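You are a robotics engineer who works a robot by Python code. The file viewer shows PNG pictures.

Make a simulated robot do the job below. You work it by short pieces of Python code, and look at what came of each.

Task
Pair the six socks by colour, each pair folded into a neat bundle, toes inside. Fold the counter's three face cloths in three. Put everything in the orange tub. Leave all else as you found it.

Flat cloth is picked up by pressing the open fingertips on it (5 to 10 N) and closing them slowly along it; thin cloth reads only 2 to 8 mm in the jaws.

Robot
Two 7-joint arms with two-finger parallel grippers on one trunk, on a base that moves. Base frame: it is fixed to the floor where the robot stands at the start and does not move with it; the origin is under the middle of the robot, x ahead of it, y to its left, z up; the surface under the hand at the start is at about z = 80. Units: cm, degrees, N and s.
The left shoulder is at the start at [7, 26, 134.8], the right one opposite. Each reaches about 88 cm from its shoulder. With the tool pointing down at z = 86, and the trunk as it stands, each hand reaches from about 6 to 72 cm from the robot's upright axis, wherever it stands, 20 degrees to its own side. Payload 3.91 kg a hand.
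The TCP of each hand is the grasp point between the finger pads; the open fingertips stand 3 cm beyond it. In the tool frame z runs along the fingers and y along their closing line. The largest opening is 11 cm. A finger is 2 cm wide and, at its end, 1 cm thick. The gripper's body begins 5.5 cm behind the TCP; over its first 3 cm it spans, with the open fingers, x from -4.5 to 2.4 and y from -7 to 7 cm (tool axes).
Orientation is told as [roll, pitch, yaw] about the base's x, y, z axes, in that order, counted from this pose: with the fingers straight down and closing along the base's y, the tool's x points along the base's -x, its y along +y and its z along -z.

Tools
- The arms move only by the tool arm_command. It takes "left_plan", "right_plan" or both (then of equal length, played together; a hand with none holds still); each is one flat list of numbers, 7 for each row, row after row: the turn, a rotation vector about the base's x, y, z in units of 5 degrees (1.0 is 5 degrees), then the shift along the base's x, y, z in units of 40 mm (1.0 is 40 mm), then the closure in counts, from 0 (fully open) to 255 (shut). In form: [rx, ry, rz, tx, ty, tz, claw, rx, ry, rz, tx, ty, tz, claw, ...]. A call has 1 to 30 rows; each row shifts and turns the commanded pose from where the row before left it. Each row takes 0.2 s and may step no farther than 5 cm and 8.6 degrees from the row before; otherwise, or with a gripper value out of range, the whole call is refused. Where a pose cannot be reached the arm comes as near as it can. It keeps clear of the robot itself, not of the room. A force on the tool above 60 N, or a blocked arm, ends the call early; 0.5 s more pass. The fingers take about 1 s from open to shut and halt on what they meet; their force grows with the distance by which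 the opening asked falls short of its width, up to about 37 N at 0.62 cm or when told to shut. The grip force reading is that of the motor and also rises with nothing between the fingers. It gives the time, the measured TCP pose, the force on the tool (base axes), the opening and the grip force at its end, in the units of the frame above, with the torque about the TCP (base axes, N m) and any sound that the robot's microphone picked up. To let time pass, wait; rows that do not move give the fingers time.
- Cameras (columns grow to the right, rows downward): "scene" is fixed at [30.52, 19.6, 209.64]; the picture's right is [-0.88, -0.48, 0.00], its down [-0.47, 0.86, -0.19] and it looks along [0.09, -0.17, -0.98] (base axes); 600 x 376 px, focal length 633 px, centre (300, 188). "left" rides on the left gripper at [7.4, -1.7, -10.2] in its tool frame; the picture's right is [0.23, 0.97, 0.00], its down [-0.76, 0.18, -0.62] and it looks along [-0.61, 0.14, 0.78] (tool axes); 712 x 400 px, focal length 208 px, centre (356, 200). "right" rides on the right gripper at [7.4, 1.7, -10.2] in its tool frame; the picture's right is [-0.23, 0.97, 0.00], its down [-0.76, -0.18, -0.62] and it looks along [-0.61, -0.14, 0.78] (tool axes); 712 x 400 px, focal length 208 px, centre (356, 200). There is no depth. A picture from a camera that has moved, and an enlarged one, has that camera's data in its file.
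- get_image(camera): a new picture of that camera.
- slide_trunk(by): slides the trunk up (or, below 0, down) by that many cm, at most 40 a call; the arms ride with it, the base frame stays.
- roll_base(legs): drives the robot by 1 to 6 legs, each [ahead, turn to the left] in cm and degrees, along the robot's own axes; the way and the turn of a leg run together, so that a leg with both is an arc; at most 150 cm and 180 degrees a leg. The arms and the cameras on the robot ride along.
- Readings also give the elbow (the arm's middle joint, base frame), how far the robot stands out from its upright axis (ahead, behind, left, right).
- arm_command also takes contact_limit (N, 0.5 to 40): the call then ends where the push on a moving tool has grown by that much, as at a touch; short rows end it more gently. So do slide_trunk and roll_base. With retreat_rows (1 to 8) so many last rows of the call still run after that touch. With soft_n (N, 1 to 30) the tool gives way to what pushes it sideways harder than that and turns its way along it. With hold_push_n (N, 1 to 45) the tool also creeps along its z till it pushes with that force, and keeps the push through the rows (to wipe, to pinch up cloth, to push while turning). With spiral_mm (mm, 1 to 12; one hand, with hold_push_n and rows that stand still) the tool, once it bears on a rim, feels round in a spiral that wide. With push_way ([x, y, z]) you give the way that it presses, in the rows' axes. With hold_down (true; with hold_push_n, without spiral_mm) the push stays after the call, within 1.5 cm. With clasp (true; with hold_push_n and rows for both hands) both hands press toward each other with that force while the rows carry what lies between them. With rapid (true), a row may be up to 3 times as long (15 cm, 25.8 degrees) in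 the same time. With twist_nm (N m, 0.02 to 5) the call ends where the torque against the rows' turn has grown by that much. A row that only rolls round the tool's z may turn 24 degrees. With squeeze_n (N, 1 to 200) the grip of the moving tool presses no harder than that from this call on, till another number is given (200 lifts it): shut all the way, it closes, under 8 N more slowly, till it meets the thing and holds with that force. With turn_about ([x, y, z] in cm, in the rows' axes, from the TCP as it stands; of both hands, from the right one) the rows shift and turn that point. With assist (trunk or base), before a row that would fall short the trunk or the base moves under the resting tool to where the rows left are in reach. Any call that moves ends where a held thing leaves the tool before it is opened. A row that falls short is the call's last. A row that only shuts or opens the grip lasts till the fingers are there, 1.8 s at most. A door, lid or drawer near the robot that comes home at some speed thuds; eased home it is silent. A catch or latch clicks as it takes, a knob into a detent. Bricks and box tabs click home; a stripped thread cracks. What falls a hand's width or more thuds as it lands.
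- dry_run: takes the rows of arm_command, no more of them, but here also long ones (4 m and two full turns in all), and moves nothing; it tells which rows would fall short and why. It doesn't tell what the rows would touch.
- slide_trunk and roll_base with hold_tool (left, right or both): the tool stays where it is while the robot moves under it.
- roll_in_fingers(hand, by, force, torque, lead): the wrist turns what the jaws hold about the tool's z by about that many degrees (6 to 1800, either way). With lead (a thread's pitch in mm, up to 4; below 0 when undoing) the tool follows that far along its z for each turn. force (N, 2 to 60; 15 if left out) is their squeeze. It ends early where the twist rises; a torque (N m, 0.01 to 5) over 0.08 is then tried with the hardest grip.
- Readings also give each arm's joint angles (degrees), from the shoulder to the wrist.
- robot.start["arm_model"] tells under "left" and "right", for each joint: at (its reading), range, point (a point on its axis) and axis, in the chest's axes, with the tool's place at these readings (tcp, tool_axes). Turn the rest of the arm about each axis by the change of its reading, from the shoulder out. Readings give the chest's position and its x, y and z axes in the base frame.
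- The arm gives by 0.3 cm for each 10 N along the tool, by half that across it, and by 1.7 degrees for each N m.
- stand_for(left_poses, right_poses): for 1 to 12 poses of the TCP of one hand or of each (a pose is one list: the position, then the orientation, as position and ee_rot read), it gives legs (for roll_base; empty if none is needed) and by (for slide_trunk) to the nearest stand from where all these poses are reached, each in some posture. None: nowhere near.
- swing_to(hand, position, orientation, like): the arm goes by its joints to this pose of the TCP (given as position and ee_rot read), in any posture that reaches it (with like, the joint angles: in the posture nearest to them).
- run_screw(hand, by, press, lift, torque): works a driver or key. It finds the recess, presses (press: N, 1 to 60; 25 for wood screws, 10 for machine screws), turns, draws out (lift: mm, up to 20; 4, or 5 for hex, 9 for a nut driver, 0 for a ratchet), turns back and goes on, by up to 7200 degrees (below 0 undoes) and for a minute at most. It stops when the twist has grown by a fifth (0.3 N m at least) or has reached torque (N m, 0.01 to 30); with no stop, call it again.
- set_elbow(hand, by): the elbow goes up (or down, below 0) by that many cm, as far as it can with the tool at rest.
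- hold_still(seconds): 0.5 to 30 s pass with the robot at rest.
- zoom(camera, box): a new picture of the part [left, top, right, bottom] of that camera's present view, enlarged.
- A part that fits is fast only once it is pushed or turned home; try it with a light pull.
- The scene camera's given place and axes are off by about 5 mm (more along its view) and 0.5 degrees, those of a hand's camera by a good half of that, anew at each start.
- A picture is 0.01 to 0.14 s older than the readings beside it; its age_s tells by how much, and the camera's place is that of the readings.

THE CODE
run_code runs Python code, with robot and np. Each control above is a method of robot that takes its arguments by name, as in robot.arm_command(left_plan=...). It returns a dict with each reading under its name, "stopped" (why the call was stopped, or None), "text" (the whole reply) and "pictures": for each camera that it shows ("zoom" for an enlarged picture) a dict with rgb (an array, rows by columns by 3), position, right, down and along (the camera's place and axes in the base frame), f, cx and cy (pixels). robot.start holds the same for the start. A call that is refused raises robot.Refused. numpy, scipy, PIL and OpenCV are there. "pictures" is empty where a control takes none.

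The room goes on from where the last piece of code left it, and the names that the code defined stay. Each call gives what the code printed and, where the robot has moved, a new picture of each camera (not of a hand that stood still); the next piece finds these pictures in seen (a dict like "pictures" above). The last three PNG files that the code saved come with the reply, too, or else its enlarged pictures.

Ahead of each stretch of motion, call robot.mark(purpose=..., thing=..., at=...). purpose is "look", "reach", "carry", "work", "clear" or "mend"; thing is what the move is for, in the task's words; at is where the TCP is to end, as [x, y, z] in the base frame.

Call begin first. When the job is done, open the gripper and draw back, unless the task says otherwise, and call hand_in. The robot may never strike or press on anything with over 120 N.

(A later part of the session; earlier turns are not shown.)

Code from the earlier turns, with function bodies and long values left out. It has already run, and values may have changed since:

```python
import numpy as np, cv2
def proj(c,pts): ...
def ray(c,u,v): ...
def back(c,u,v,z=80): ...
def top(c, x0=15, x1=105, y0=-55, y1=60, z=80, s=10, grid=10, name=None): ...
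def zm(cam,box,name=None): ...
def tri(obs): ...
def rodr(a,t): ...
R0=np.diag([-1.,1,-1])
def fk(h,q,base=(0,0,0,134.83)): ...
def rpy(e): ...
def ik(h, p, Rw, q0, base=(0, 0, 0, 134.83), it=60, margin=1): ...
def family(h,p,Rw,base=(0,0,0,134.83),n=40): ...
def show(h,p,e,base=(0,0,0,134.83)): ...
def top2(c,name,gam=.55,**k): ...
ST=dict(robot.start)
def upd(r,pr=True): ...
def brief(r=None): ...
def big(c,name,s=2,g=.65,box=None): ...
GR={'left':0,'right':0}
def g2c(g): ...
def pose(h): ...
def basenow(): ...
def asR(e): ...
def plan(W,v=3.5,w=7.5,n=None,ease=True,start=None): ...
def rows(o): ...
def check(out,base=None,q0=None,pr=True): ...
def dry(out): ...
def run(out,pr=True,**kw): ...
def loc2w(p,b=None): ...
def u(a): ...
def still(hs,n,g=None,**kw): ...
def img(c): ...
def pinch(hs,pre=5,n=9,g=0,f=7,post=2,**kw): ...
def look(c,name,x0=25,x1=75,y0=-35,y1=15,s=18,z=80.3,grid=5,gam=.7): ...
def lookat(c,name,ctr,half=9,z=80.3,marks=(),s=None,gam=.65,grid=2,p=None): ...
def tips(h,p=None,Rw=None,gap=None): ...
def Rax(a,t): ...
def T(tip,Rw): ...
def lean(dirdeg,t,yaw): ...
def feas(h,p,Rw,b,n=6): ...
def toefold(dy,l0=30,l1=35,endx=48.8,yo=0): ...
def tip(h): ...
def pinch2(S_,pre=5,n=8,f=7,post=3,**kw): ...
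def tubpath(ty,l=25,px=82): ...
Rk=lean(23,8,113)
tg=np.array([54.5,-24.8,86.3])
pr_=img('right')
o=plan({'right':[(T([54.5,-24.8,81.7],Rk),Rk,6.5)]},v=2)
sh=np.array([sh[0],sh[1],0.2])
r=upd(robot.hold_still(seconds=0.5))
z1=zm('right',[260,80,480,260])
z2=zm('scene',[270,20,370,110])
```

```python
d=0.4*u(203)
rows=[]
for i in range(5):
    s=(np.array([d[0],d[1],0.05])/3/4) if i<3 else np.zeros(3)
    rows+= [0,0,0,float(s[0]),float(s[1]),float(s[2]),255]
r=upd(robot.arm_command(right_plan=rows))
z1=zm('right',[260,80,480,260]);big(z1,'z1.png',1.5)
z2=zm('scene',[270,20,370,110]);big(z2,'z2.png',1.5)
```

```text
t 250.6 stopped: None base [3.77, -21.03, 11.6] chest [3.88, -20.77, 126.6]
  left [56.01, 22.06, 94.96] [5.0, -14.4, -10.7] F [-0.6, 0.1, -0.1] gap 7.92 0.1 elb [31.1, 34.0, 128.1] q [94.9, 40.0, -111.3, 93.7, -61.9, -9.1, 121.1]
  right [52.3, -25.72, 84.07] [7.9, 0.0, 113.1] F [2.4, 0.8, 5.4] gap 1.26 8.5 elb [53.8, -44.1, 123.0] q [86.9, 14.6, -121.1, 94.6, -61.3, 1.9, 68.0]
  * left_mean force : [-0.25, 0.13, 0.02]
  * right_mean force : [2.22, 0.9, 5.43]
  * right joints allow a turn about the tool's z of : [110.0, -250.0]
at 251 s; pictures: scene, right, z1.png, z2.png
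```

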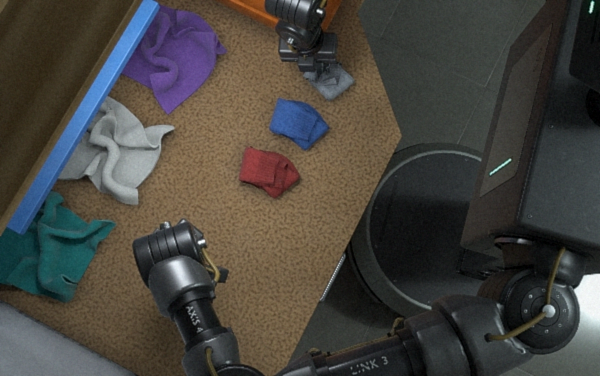

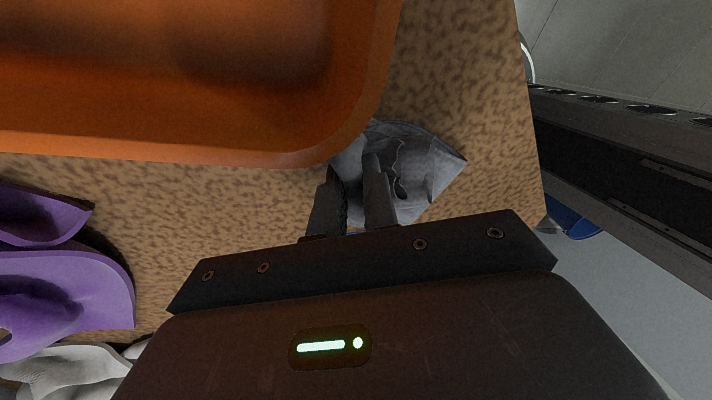

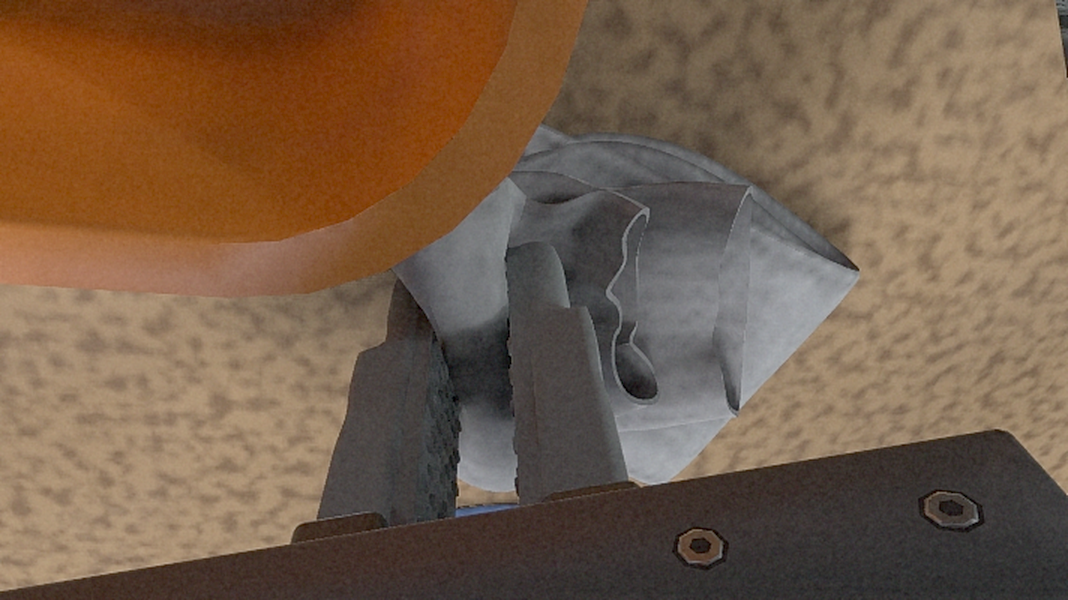

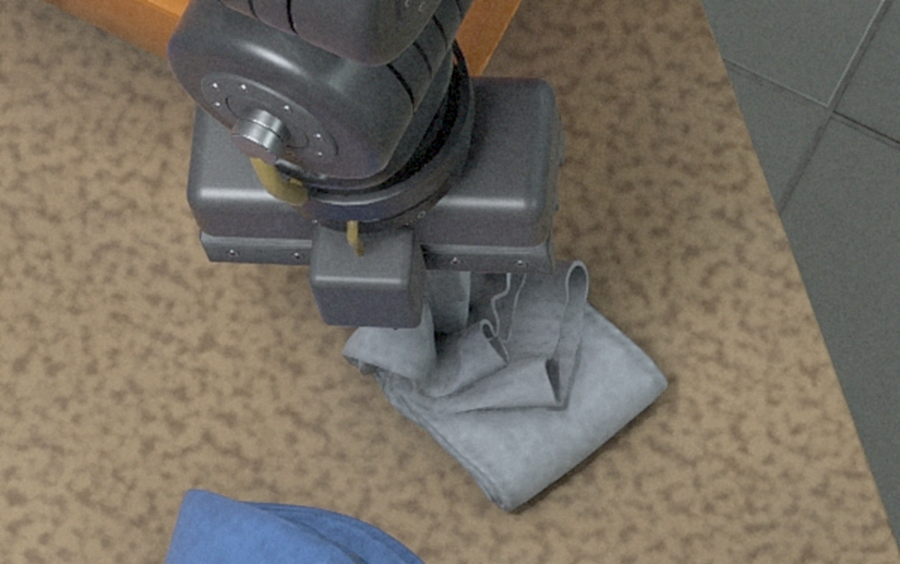

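```python
R1=lean(23,4,116);R2=lean(180,4,140)
robot.mark(purpose='carry',thing='grey sock bundle',at=[82,-51,85])
o=plan({'right':[(T([50.3,-26,87],R1),R1,None),(T([52,-29,97.5],R2),R2,None)]},v=2.6)
check(o)
r=run(o)
z1=zm('right',[260,60,480,260]);big(z1,'z1.png',1.5)
z2=zm('scene',[260,0,380,100]);big(z2,'z2.png',1.5)
pl=img('left');big(pl,'l.png',2)
```

```text
right rows 9 maxerr 0.02 elbow max [ 54. -44. 136.] min [ 52. -50. 123.] wrist max [ 55. -24. 127.] end q [ 108.   24. -116.  122.  -67.    1.   57.]
Traceback (most recent call last):
  File "code84", line 5, in <module>
    r=run(o)
  File "code9", line 59, in run
    Rw={h:rows(o) for h,o in out.items()};N=len(next(iter(Rw.values())))
          ~~~~^^^
TypeError: 'list' object is not callable
at 251 s; pictures: none, as the robot has not moved
```

```python
def rows(o):
    pp,rr,gg=o
    return np.c_[np.degrees((rr[1:]*rr[:-1].inv()).as_rotvec())/5,np.diff(pp,axis=0)/4,np.round(gg[1:])]
print(GR)
robot.mark(purpose='carry',thing='grey sock bundle',at=[82,-51,85])
o=plan({'right':[(T([50.3,-26,87],R1),R1,None),(T([52,-29,97.5],R2),R2,None)]},v=2.6)
r=run(o)
z1=zm('right',[260,60,480,260]);big(z1,'z1.png',1.5)
z2=zm('scene',[260,0,380,100]);big(z2,'z2.png',1.5)
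pl=img('left');big(pl,'l.png',2)
```

```text
{'left': np.float64(70.0), 'right': 255}
t 252.8 stopped: None base [3.77, -21.03, 11.6] chest [3.9, -20.79, 126.58]
  left [56.02, 22.04, 94.96] [5.0, -14.4, -10.7] F [-0.4, -0.1, -0.1] gap 7.92 0.1 elb [31.1, 34.0, 128.1] q [94.9, 40.0, -111.3, 93.7, -61.9, -9.1, 121.1]
  right [51.69, -29.06, 100.31] [-2.4, 3.1, 139.9] F [-0.3, 1.1, -0.4] gap 1.05 9.0 elb [52.4, -50.5, 135.9] q [107.3, 24.2, -115.1, 122.0, -68.0, 0.5, 57.0]
  * right joints allow a turn about the tool's z of : [110.0, -230.0]
at 253 s; pictures: scene, right, z1.png, z2.png, l.png
```

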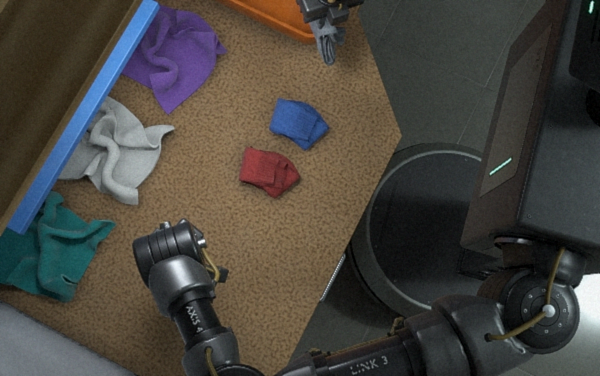

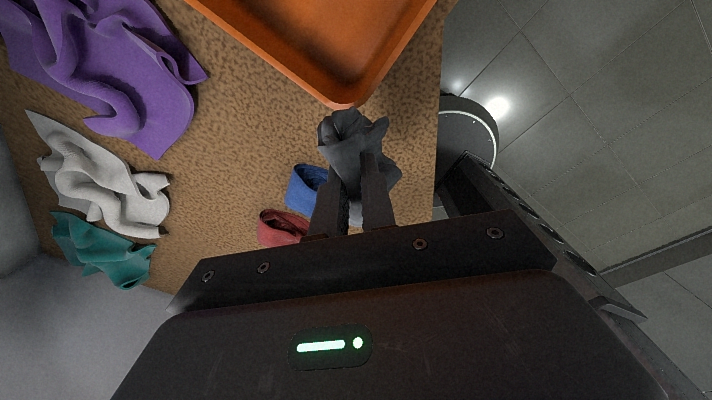

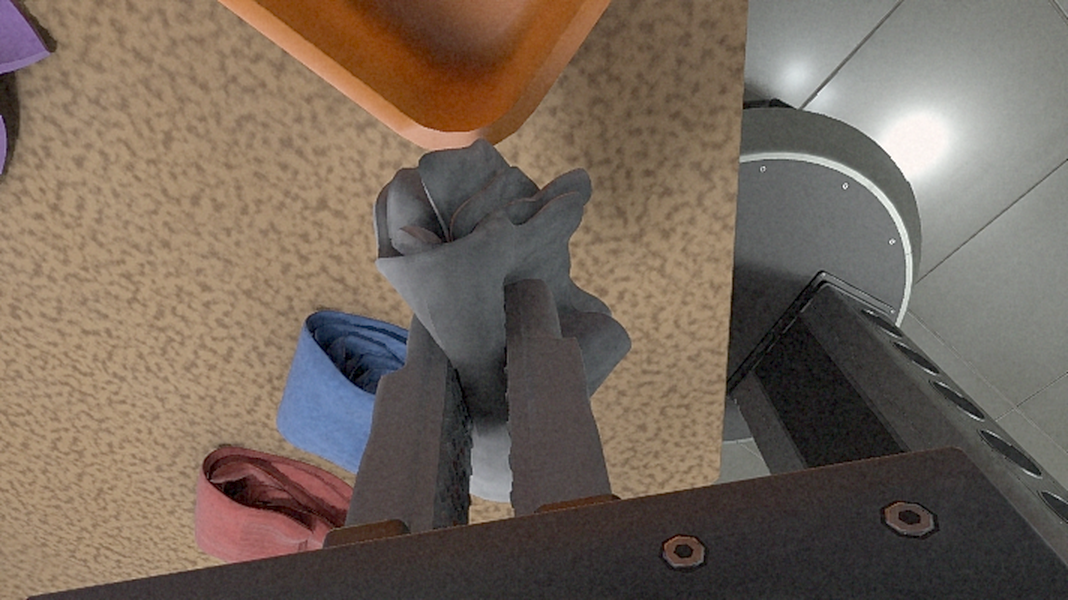

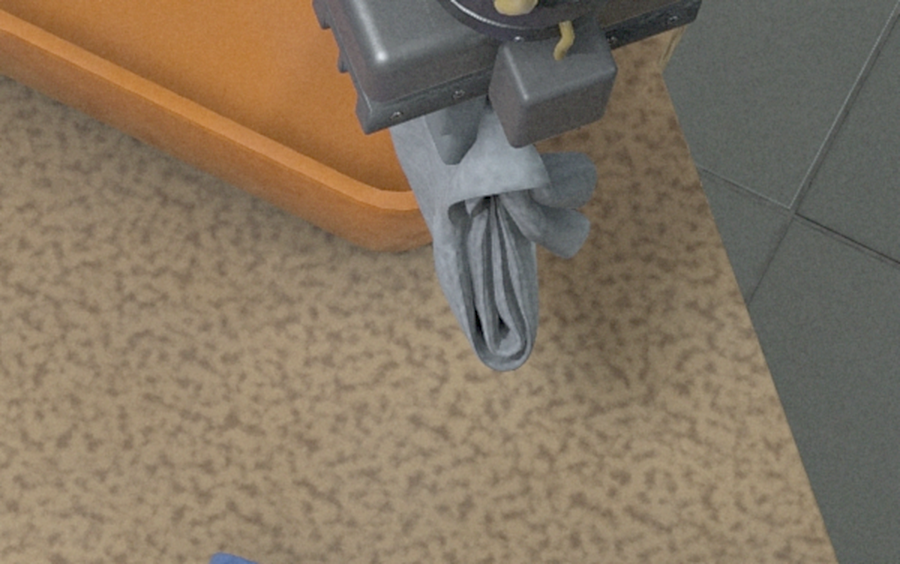

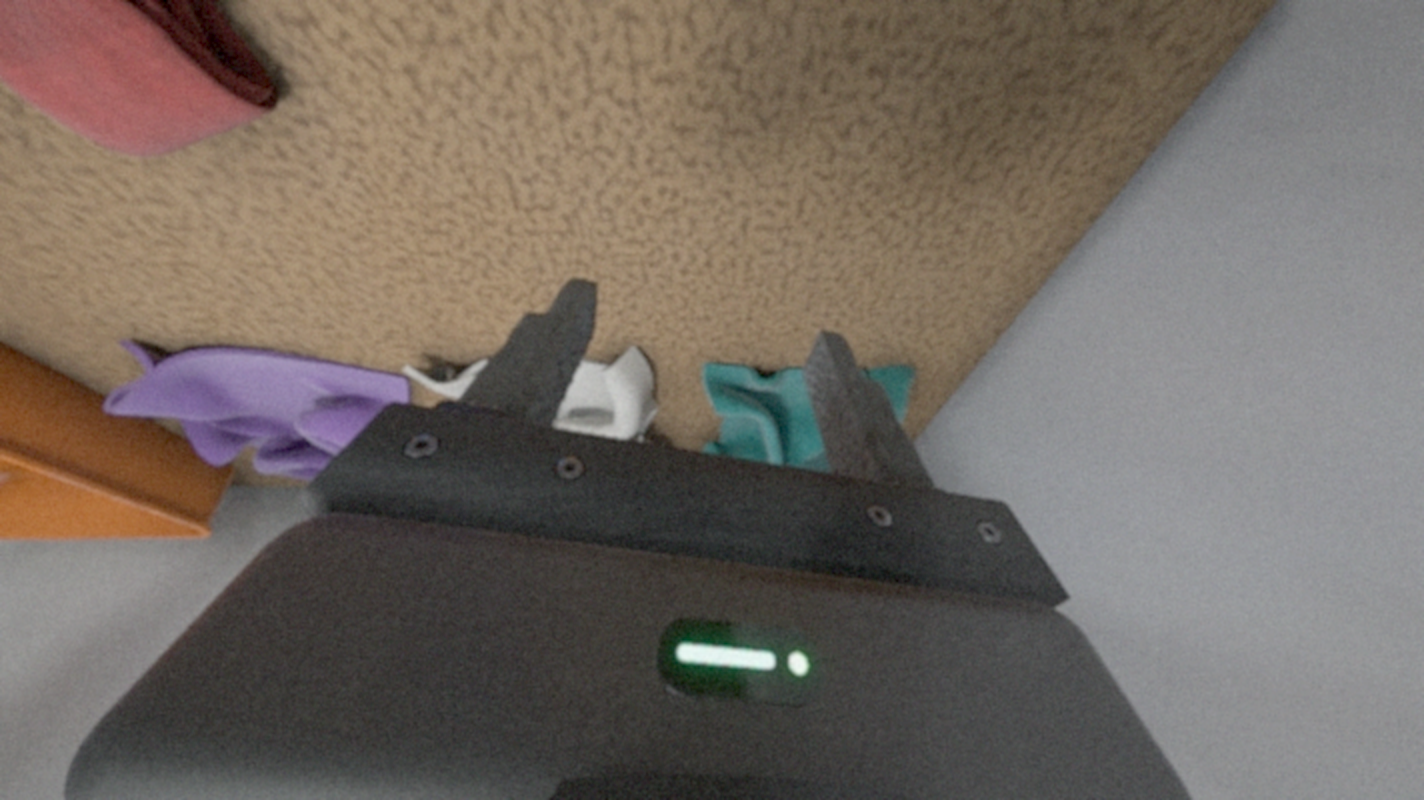

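```python
def tubpath(ty,px=83.3,l=27,y0=185):
    Ra=lean(180,16,y0);Rm=lean(180,l-2,(y0+270)/2+5);Rc=lean(180,l,270)
    return [(T([61,-38,96.5],Ra),Ra),(T([74,(ty*2-38)/3,91.5],Rm),Rm),(T([px+3,ty,89.2],Rc),Rc)],[(T([px+2.6,ty,85.5],Rc),Rc),(T([px,ty,82.4],Rc),Rc)]
a,b=tubpath(-51)
o=plan({'right':a+b},v=3.2)
check(o);dry(o)
pp,rr,gg=o['right']
for p,q in zip(pp,rr):
    Rt=q.as_matrix()@R0
    print((p+Rt[:,2]*3).round(1),(p-Rt[:,2]*31).round(0))
```

```text
right rows 22 maxerr 0.01 elbow max [ 53. -51. 136.] min [ 49. -62. 123.] wrist max [ 72. -29. 127.] end q [  89.   32. -142.   58.  -24.    2. -127.]
dry: every row is in reach
[ 51.9 -29.1  97.3] [ 50. -29. 131.]
[ 52.4 -29.7  97.3] [ 50. -29. 131.]
[ 53.4 -30.9  97.3] [ 50. -30. 131.]
[ 54.7 -32.3  97.2] [ 50. -32. 131.]
[ 56.1 -33.7  97.1] [ 50. -33. 131.]
[ 57.6 -35.1  96.9] [ 51. -34. 130.]
[ 59.2 -36.5  96.7] [ 51. -36. 130.]
[ 60.8 -37.9  96.5] [ 52. -38. 129.]
[ 62.5 -39.3  96.1] [ 52. -39. 129.]
[ 64.4 -40.7  95.5] [ 54. -40. 128.]
[ 66.3 -42.1  94.6] [ 55. -42. 127.]
[ 68.3 -43.5  93.7] [ 56. -43. 125.]
[ 70.4 -44.8  92.7] [ 57. -44. 124.]
[ 72.6 -46.   91.9] [ 59. -46. 123.]
[ 74.8 -47.   91.3] [ 60. -47. 122.]
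[ 77.7 -48.2  90.9] [ 63. -48. 122.]
[ 80.9 -49.3  90.6] [ 66. -49. 121.]
[ 83.8 -50.2  90.3] [ 69. -50. 121.]
[ 85.8 -50.9  89.8] [ 71. -51. 120.]
[ 86.3 -51.   88.7] [ 71. -51. 119.]
[ 85.8 -51.   85.3] [ 70. -51. 116.]
[ 84.4 -51.   83.3] [ 69. -51. 114.]
[ 83.3 -51.   82.4] [ 68. -51. 113.]
at 253 s; pictures: scene
```

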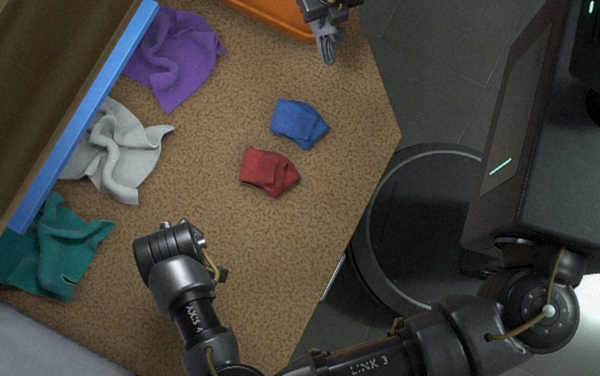

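```python
o=plan({'right':a},v=3.2)
r=run(o)
pr_=img('right');big(pr_,'r.png',2)
lookat('right','r2.png',(84,-49),half=12,z=80.5,p=pr_)
```

```text
t 257.9 stopped: None base [3.77, -21.03, 11.6] chest [3.88, -20.82, 126.51]
  left [56.01, 22.02, 94.99] [5.0, -14.4, -10.7] F [-0.5, 0.5, 0.0] gap 7.92 0.1 elb [31.1, 34.0, 128.1] q [95.1, 39.9, -111.5, 93.8, -61.8, -9.0, 121.2]
  right [84.93, -51.07, 91.82] [26.8, 0.2, -90.0] F [-0.4, 1.2, -0.4] gap 1.02 7.7 elb [52.0, -56.9, 124.8] q [90.0, 34.2, -124.2, 52.2, -40.0, 3.8, -140.4]
  * right joints allow a turn about the tool's z of : [360.0, -40.0]
at 259 s; pictures: scene, right, r.png, r2.png
```

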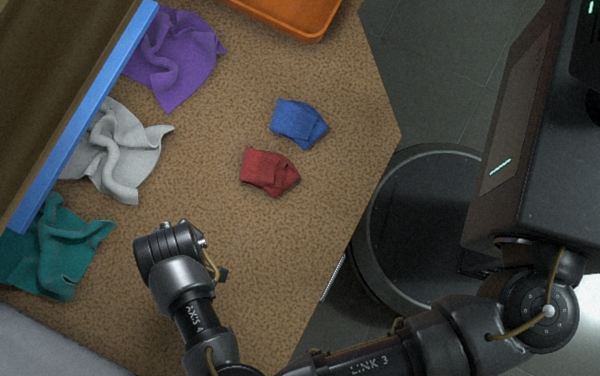

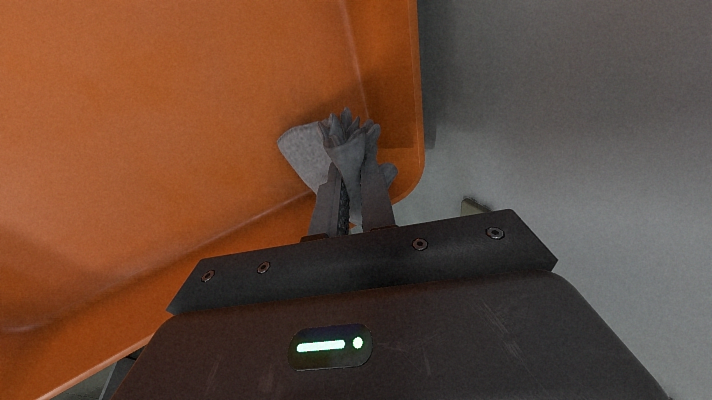

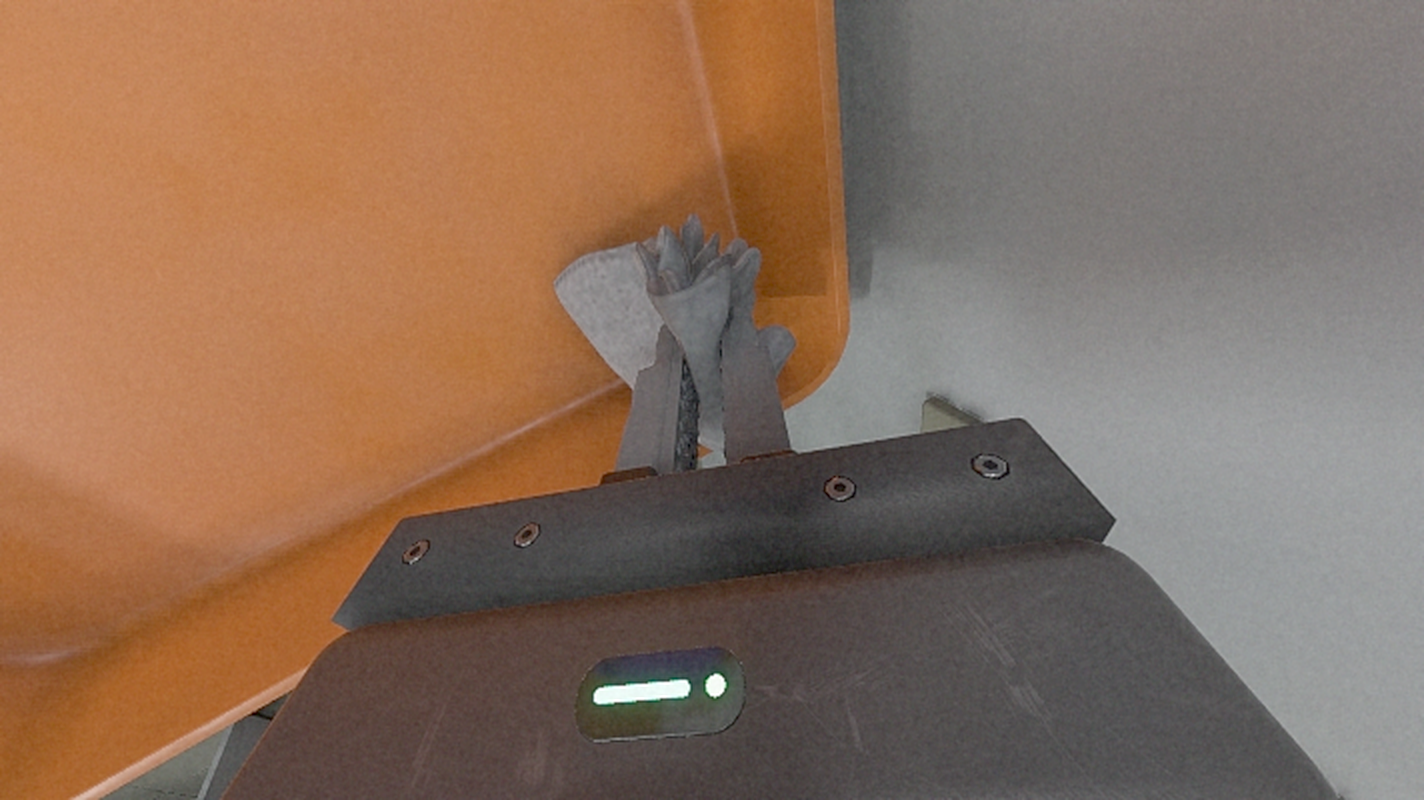

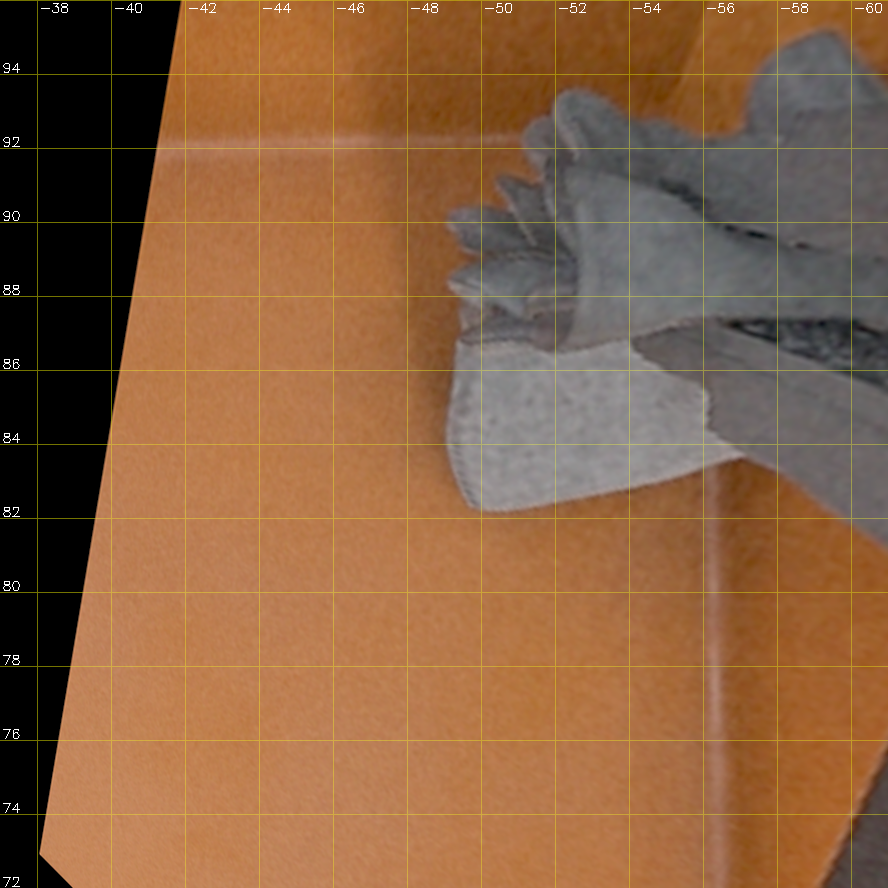

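```python
Rc=lean(180,33,285)
o=plan({'right':[(T([88,-50.5,92],Rc),Rc,None)]},v=2,w=5)
check(o);dry(o)
r=run(o)
pr_=img('right');big(pr_,'r.png',2)
z1=zm('right',[240,60,460,240]);big(z1,'z1.png',1.5)
lookat('right','r2.png',(86,-50),half=10,z=81.5,p=pr_)
```

```text
right rows 5 maxerr 0.02 elbow max [ 52. -57. 127.] min [ 52. -58. 125.] wrist max [ 73. -51. 117.] end q [  94.   35. -128.   57.  -35.   -1. -151.]
dry: every row is in reach
t 261.5 stopped: None base [3.77, -21.03, 11.6] chest [3.9, -20.81, 126.51]
  left [56.02, 22.03, 94.96] [5.0, -14.4, -10.7] F [-0.4, 0.2, 0.3] gap 7.92 0.1 elb [31.1, 34.0, 128.1] q [95.1, 39.9, -111.5, 93.7, -61.8, -9.0, 121.2]
  right [86.37, -50.45, 94.54] [32.1, -8.4, -77.3] F [-0.7, 1.3, -0.2] gap 1.02 8.3 elb [51.8, -57.6, 126.8] q [93.9, 35.1, -128.5, 57.7, -34.9, -1.2, -151.5]
  * right joints allow a turn about the tool's z of : [360.0, -30.0]
at 262 s; pictures: scene, right, r.png, z1.png, r2.png
```

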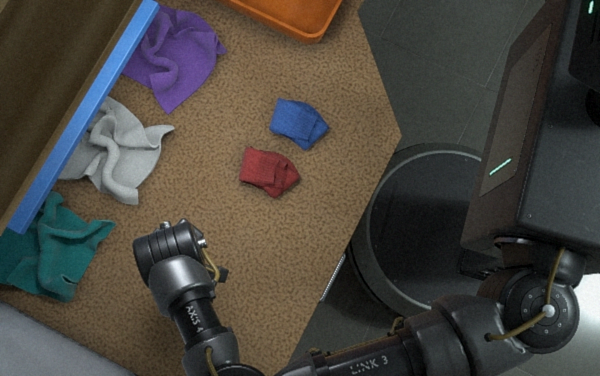

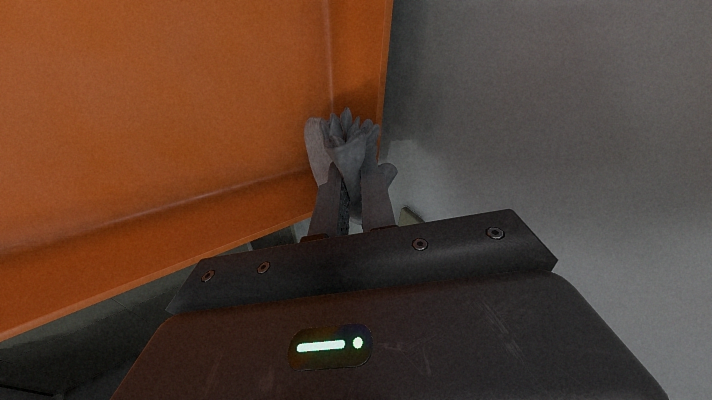

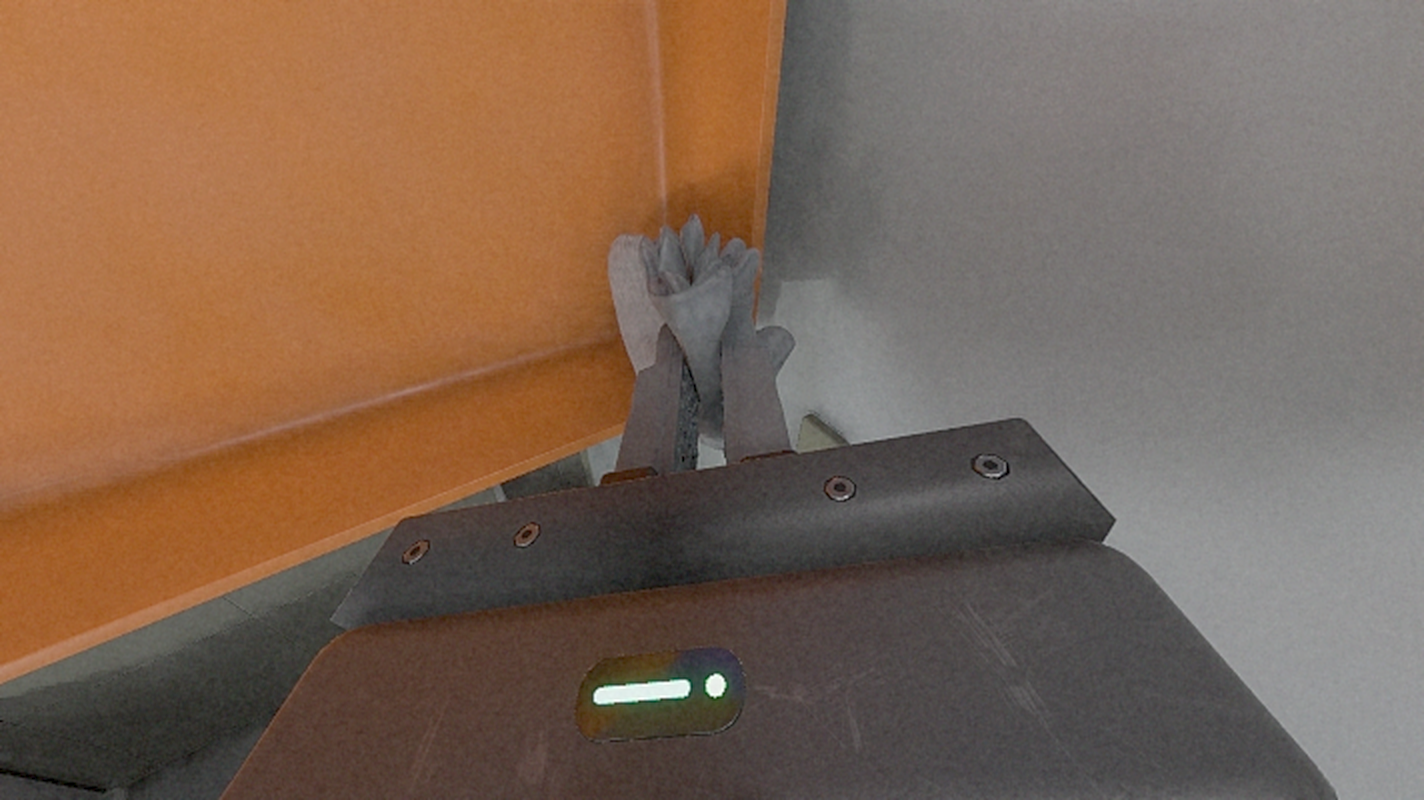

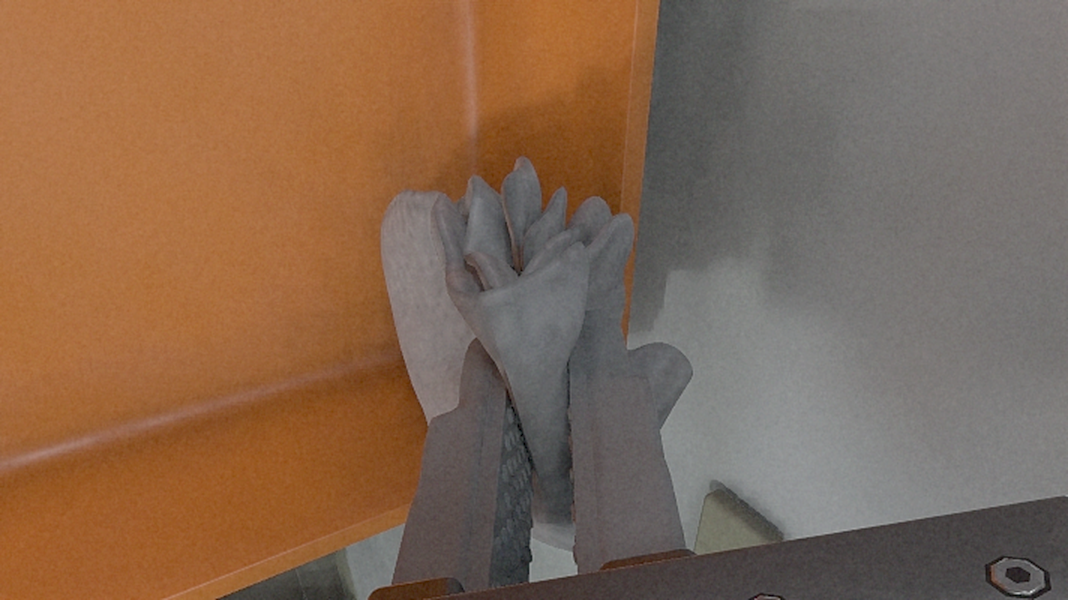

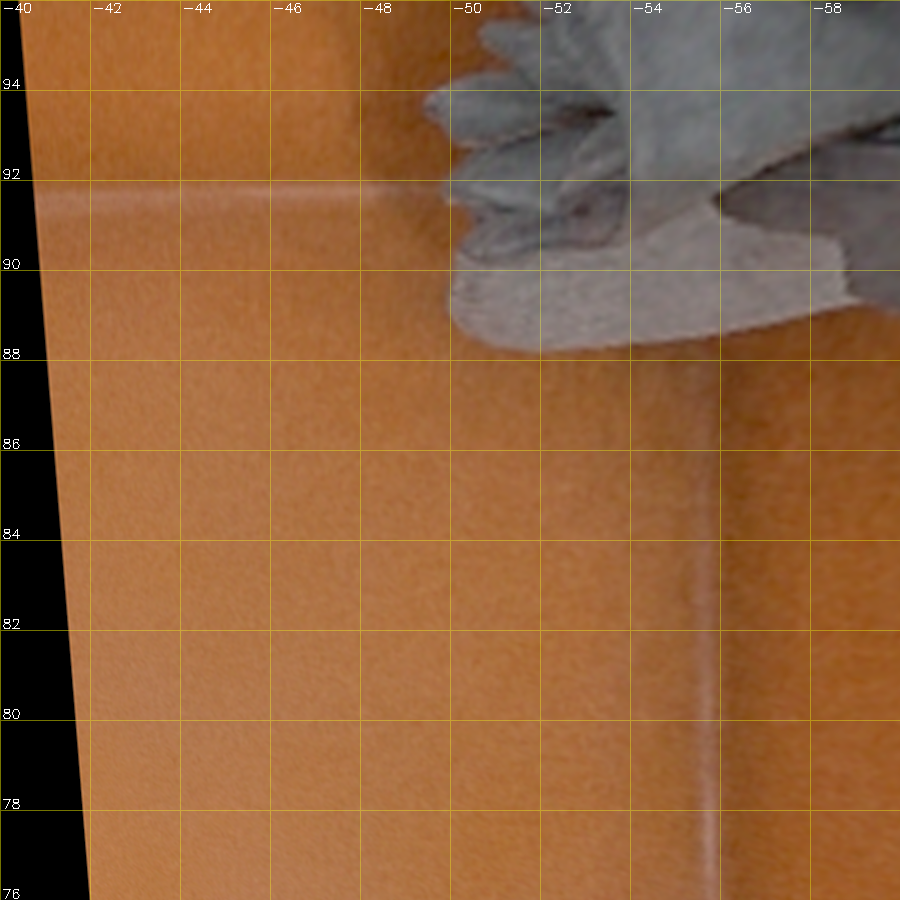

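```python
print(tip('right'),ST['time'])
Rd=lean(180,29,285);Re=lean(180,24,285)
robot.mark(purpose='carry',thing='grey sock bundle',at=[81,-50.3,85.3])
W=[(T([89.8,-50.3,91],Rc),Rc),(T([89.3,-50.3,89.3],Rc),Rc),(T([86.8,-50.3,87.7],Rc),Rc),(T([83.8,-50.3,85.2],Rd),Rd),(T([82.2,-50.3,82.7],Re),Re)]
o=plan({'right':W},v=1.6,w=5)
check(o);dry(o)
r=run(o)
pr_=img('right');big(pr_,'r.png',2)
z1=zm('right',[260,60,520,260]);big(z1,'z1.png',1.5)
lookat('right','r2.png',(86,-50),half=10,z=81.5,p=pr_)
```

```text
[ 88.00681101 -50.46168971  92.02589716] 261.5
right rows 10 maxerr 0.01 elbow max [ 52. -55. 127.] min [ 51. -58. 122.] wrist max [ 73. -50. 117.] end q [  86.   34. -129.   58.  -35.    1. -150.]
dry: every row is in reach
t 264.1 stopped: None base [3.77, -21.03, 11.6] chest [3.88, -20.8, 126.51]
  left [56.02, 22.03, 94.97] [5.0, -14.4, -10.7] F [-0.3, 0.6, 0.4] gap 7.92 0.0 elb [31.1, 34.0, 128.1] q [95.1, 39.9, -111.5, 93.7, -61.8, -9.0, 121.2]
  right [80.94, -50.23, 85.43] [23.4, -6.2, -76.1] F [-0.7, 0.9, 0.3] gap 1.02 7.9 elb [51.6, -57.4, 122.5] q [86.4, 34.7, -128.7, 58.7, -34.8, 0.2, -149.8]
  * right joints allow a turn about the tool's z of : [360.0, -30.0]
at 265 s; pictures: scene, right, r.png, z1.png, r2.png
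```

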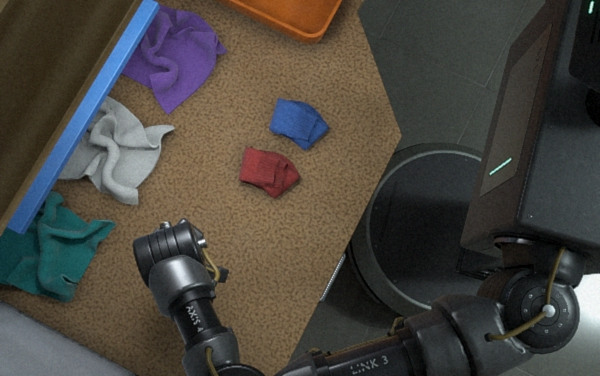

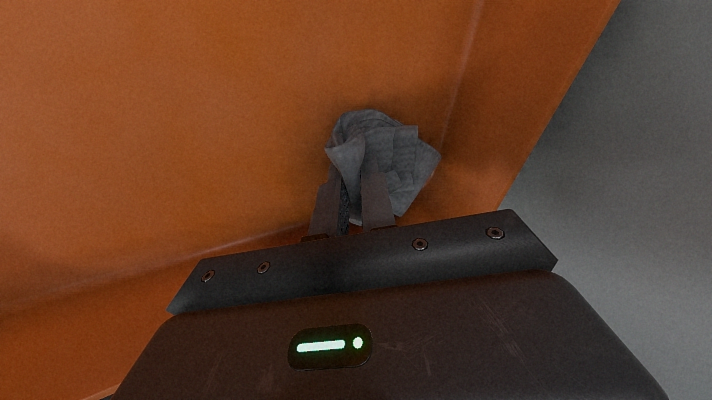

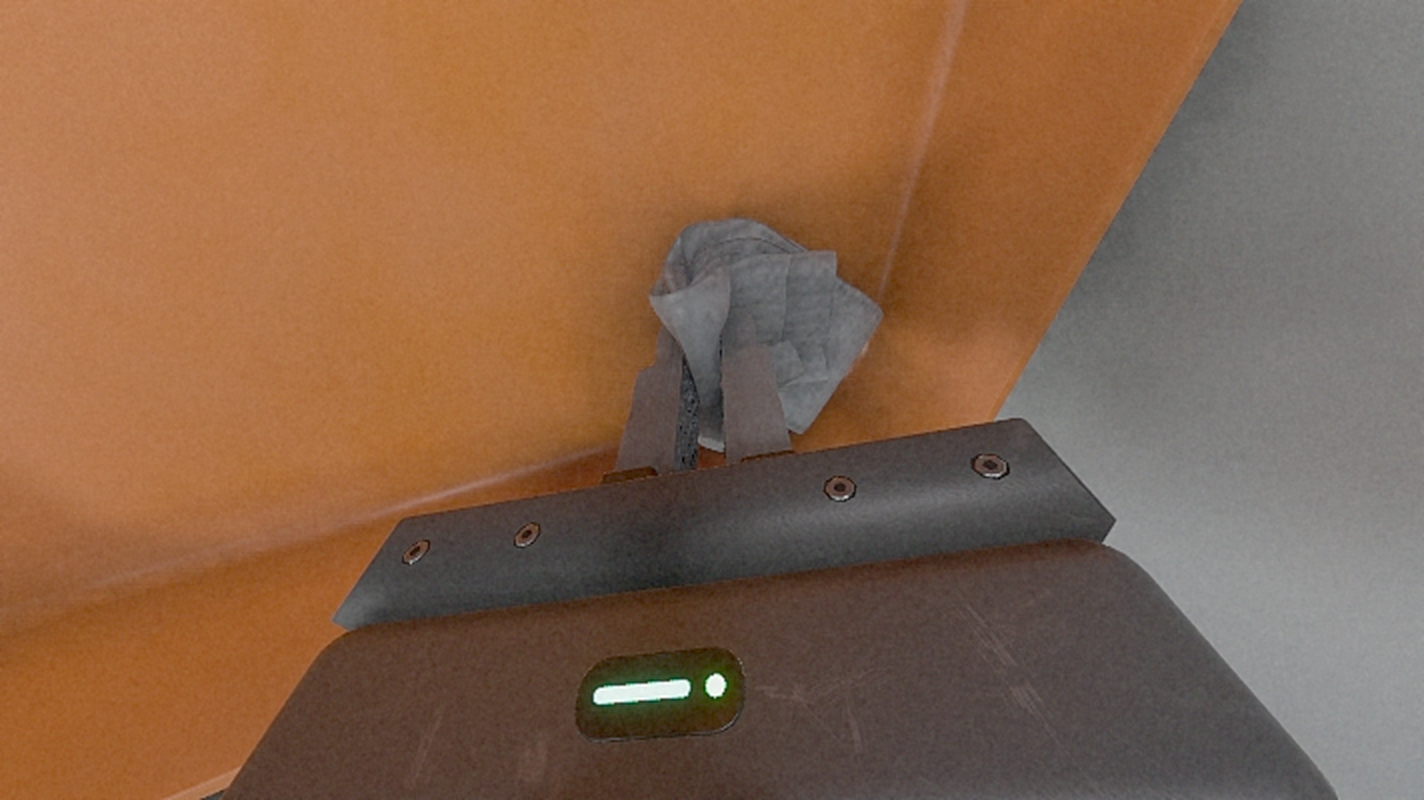

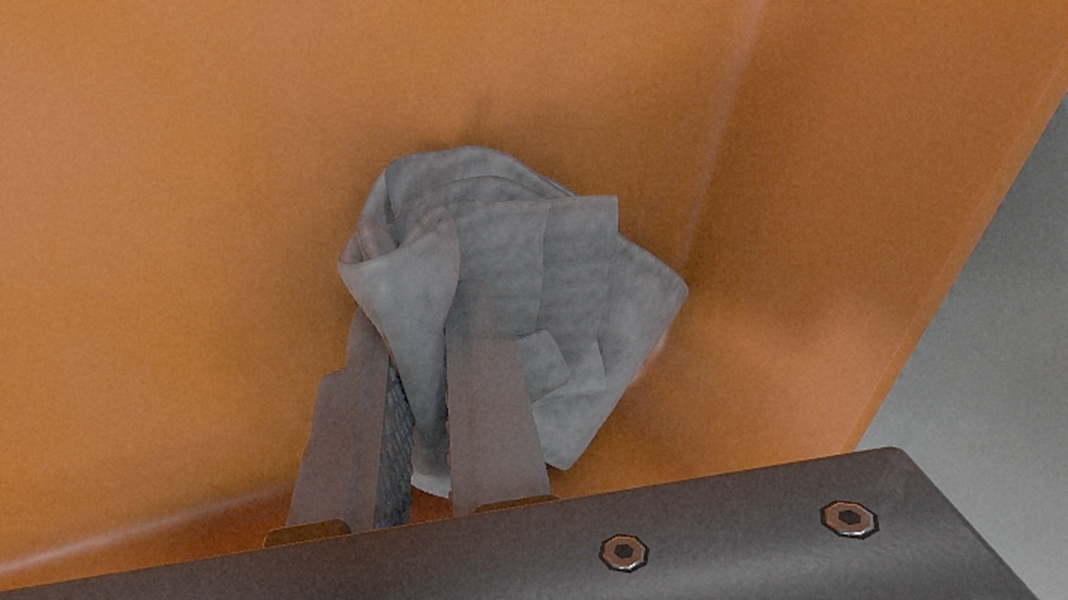

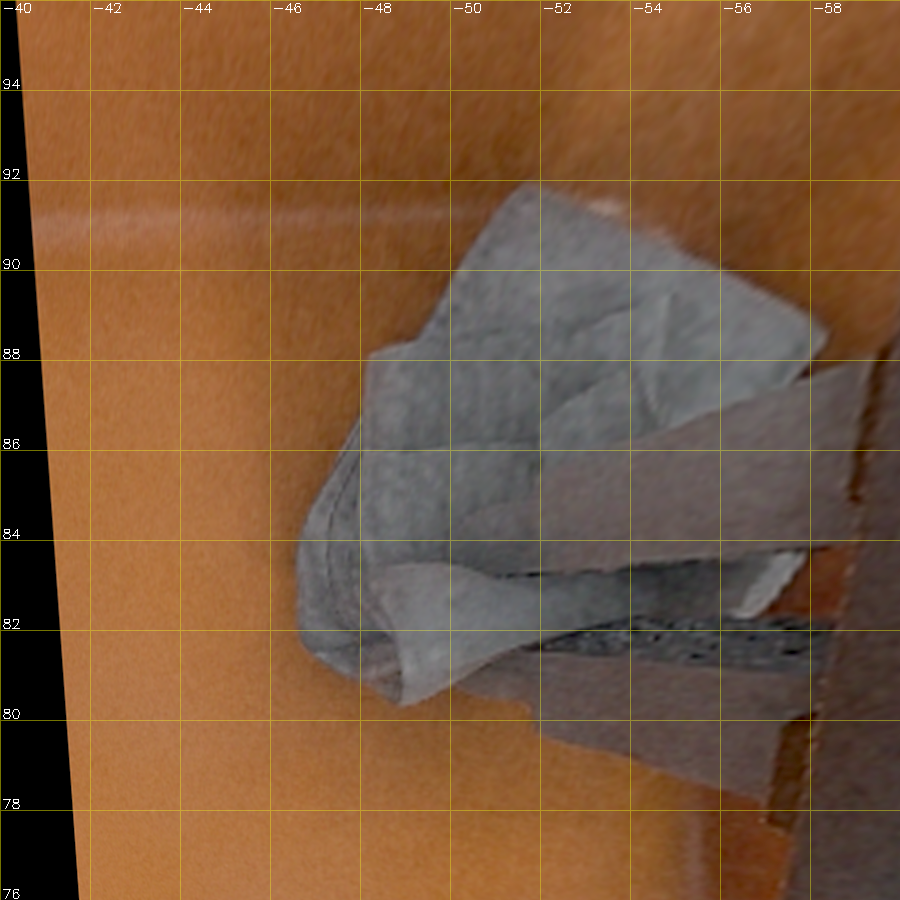

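```python
robot.mark(purpose='clear',thing='grey sock bundle',at=[74,-46,95])
t0=tip('right')
o=plan({'right':[(T(t0+[0,0,-0.3],Re),Re,5.5)]},n=4,ease=False)
r=run(o,pr=False,squeeze_n=200)
Rf=lean(180,22,270)
o=plan({'right':[(T([80.7,-50.3,88],Re),Re,6.0),(T([76,-47.5,92],Rf),Rf,6.5)]},v=2.6)
r=run(o)
pr_=img('right');big(pr_,'r.png',2)
z1=zm('right',[330,40,560,240]);big(z1,'z1.png',1.5)
lookat('right','r2.png',(86,-50),half=10,z=81.5,p=z1)
```

```text
t 267.8 stopped: None base [3.77, -21.03, 11.6] chest [3.9, -20.81, 126.51]
  left [56.03, 22.03, 94.96] [5.0, -14.4, -10.7] F [0.0, 0.4, 0.1] gap 7.92 0.0 elb [31.1, 34.0, 128.1] q [95.1, 39.9, -111.5, 93.7, -61.8, -9.0, 121.2]
  right [74.97, -47.44, 94.81] [21.7, 0.1, -90.3] F [-0.5, 1.0, -0.1] gap 6.57 0.0 elb [49.7, -62.1, 129.4] q [98.8, 42.7, -122.5, 84.1, -51.4, -8.4, -126.3]
  * right joints allow a turn about the tool's z of : [320.0, -50.0]
at 268 s; pictures: scene, right, r.png, z1.png, r2.png
```

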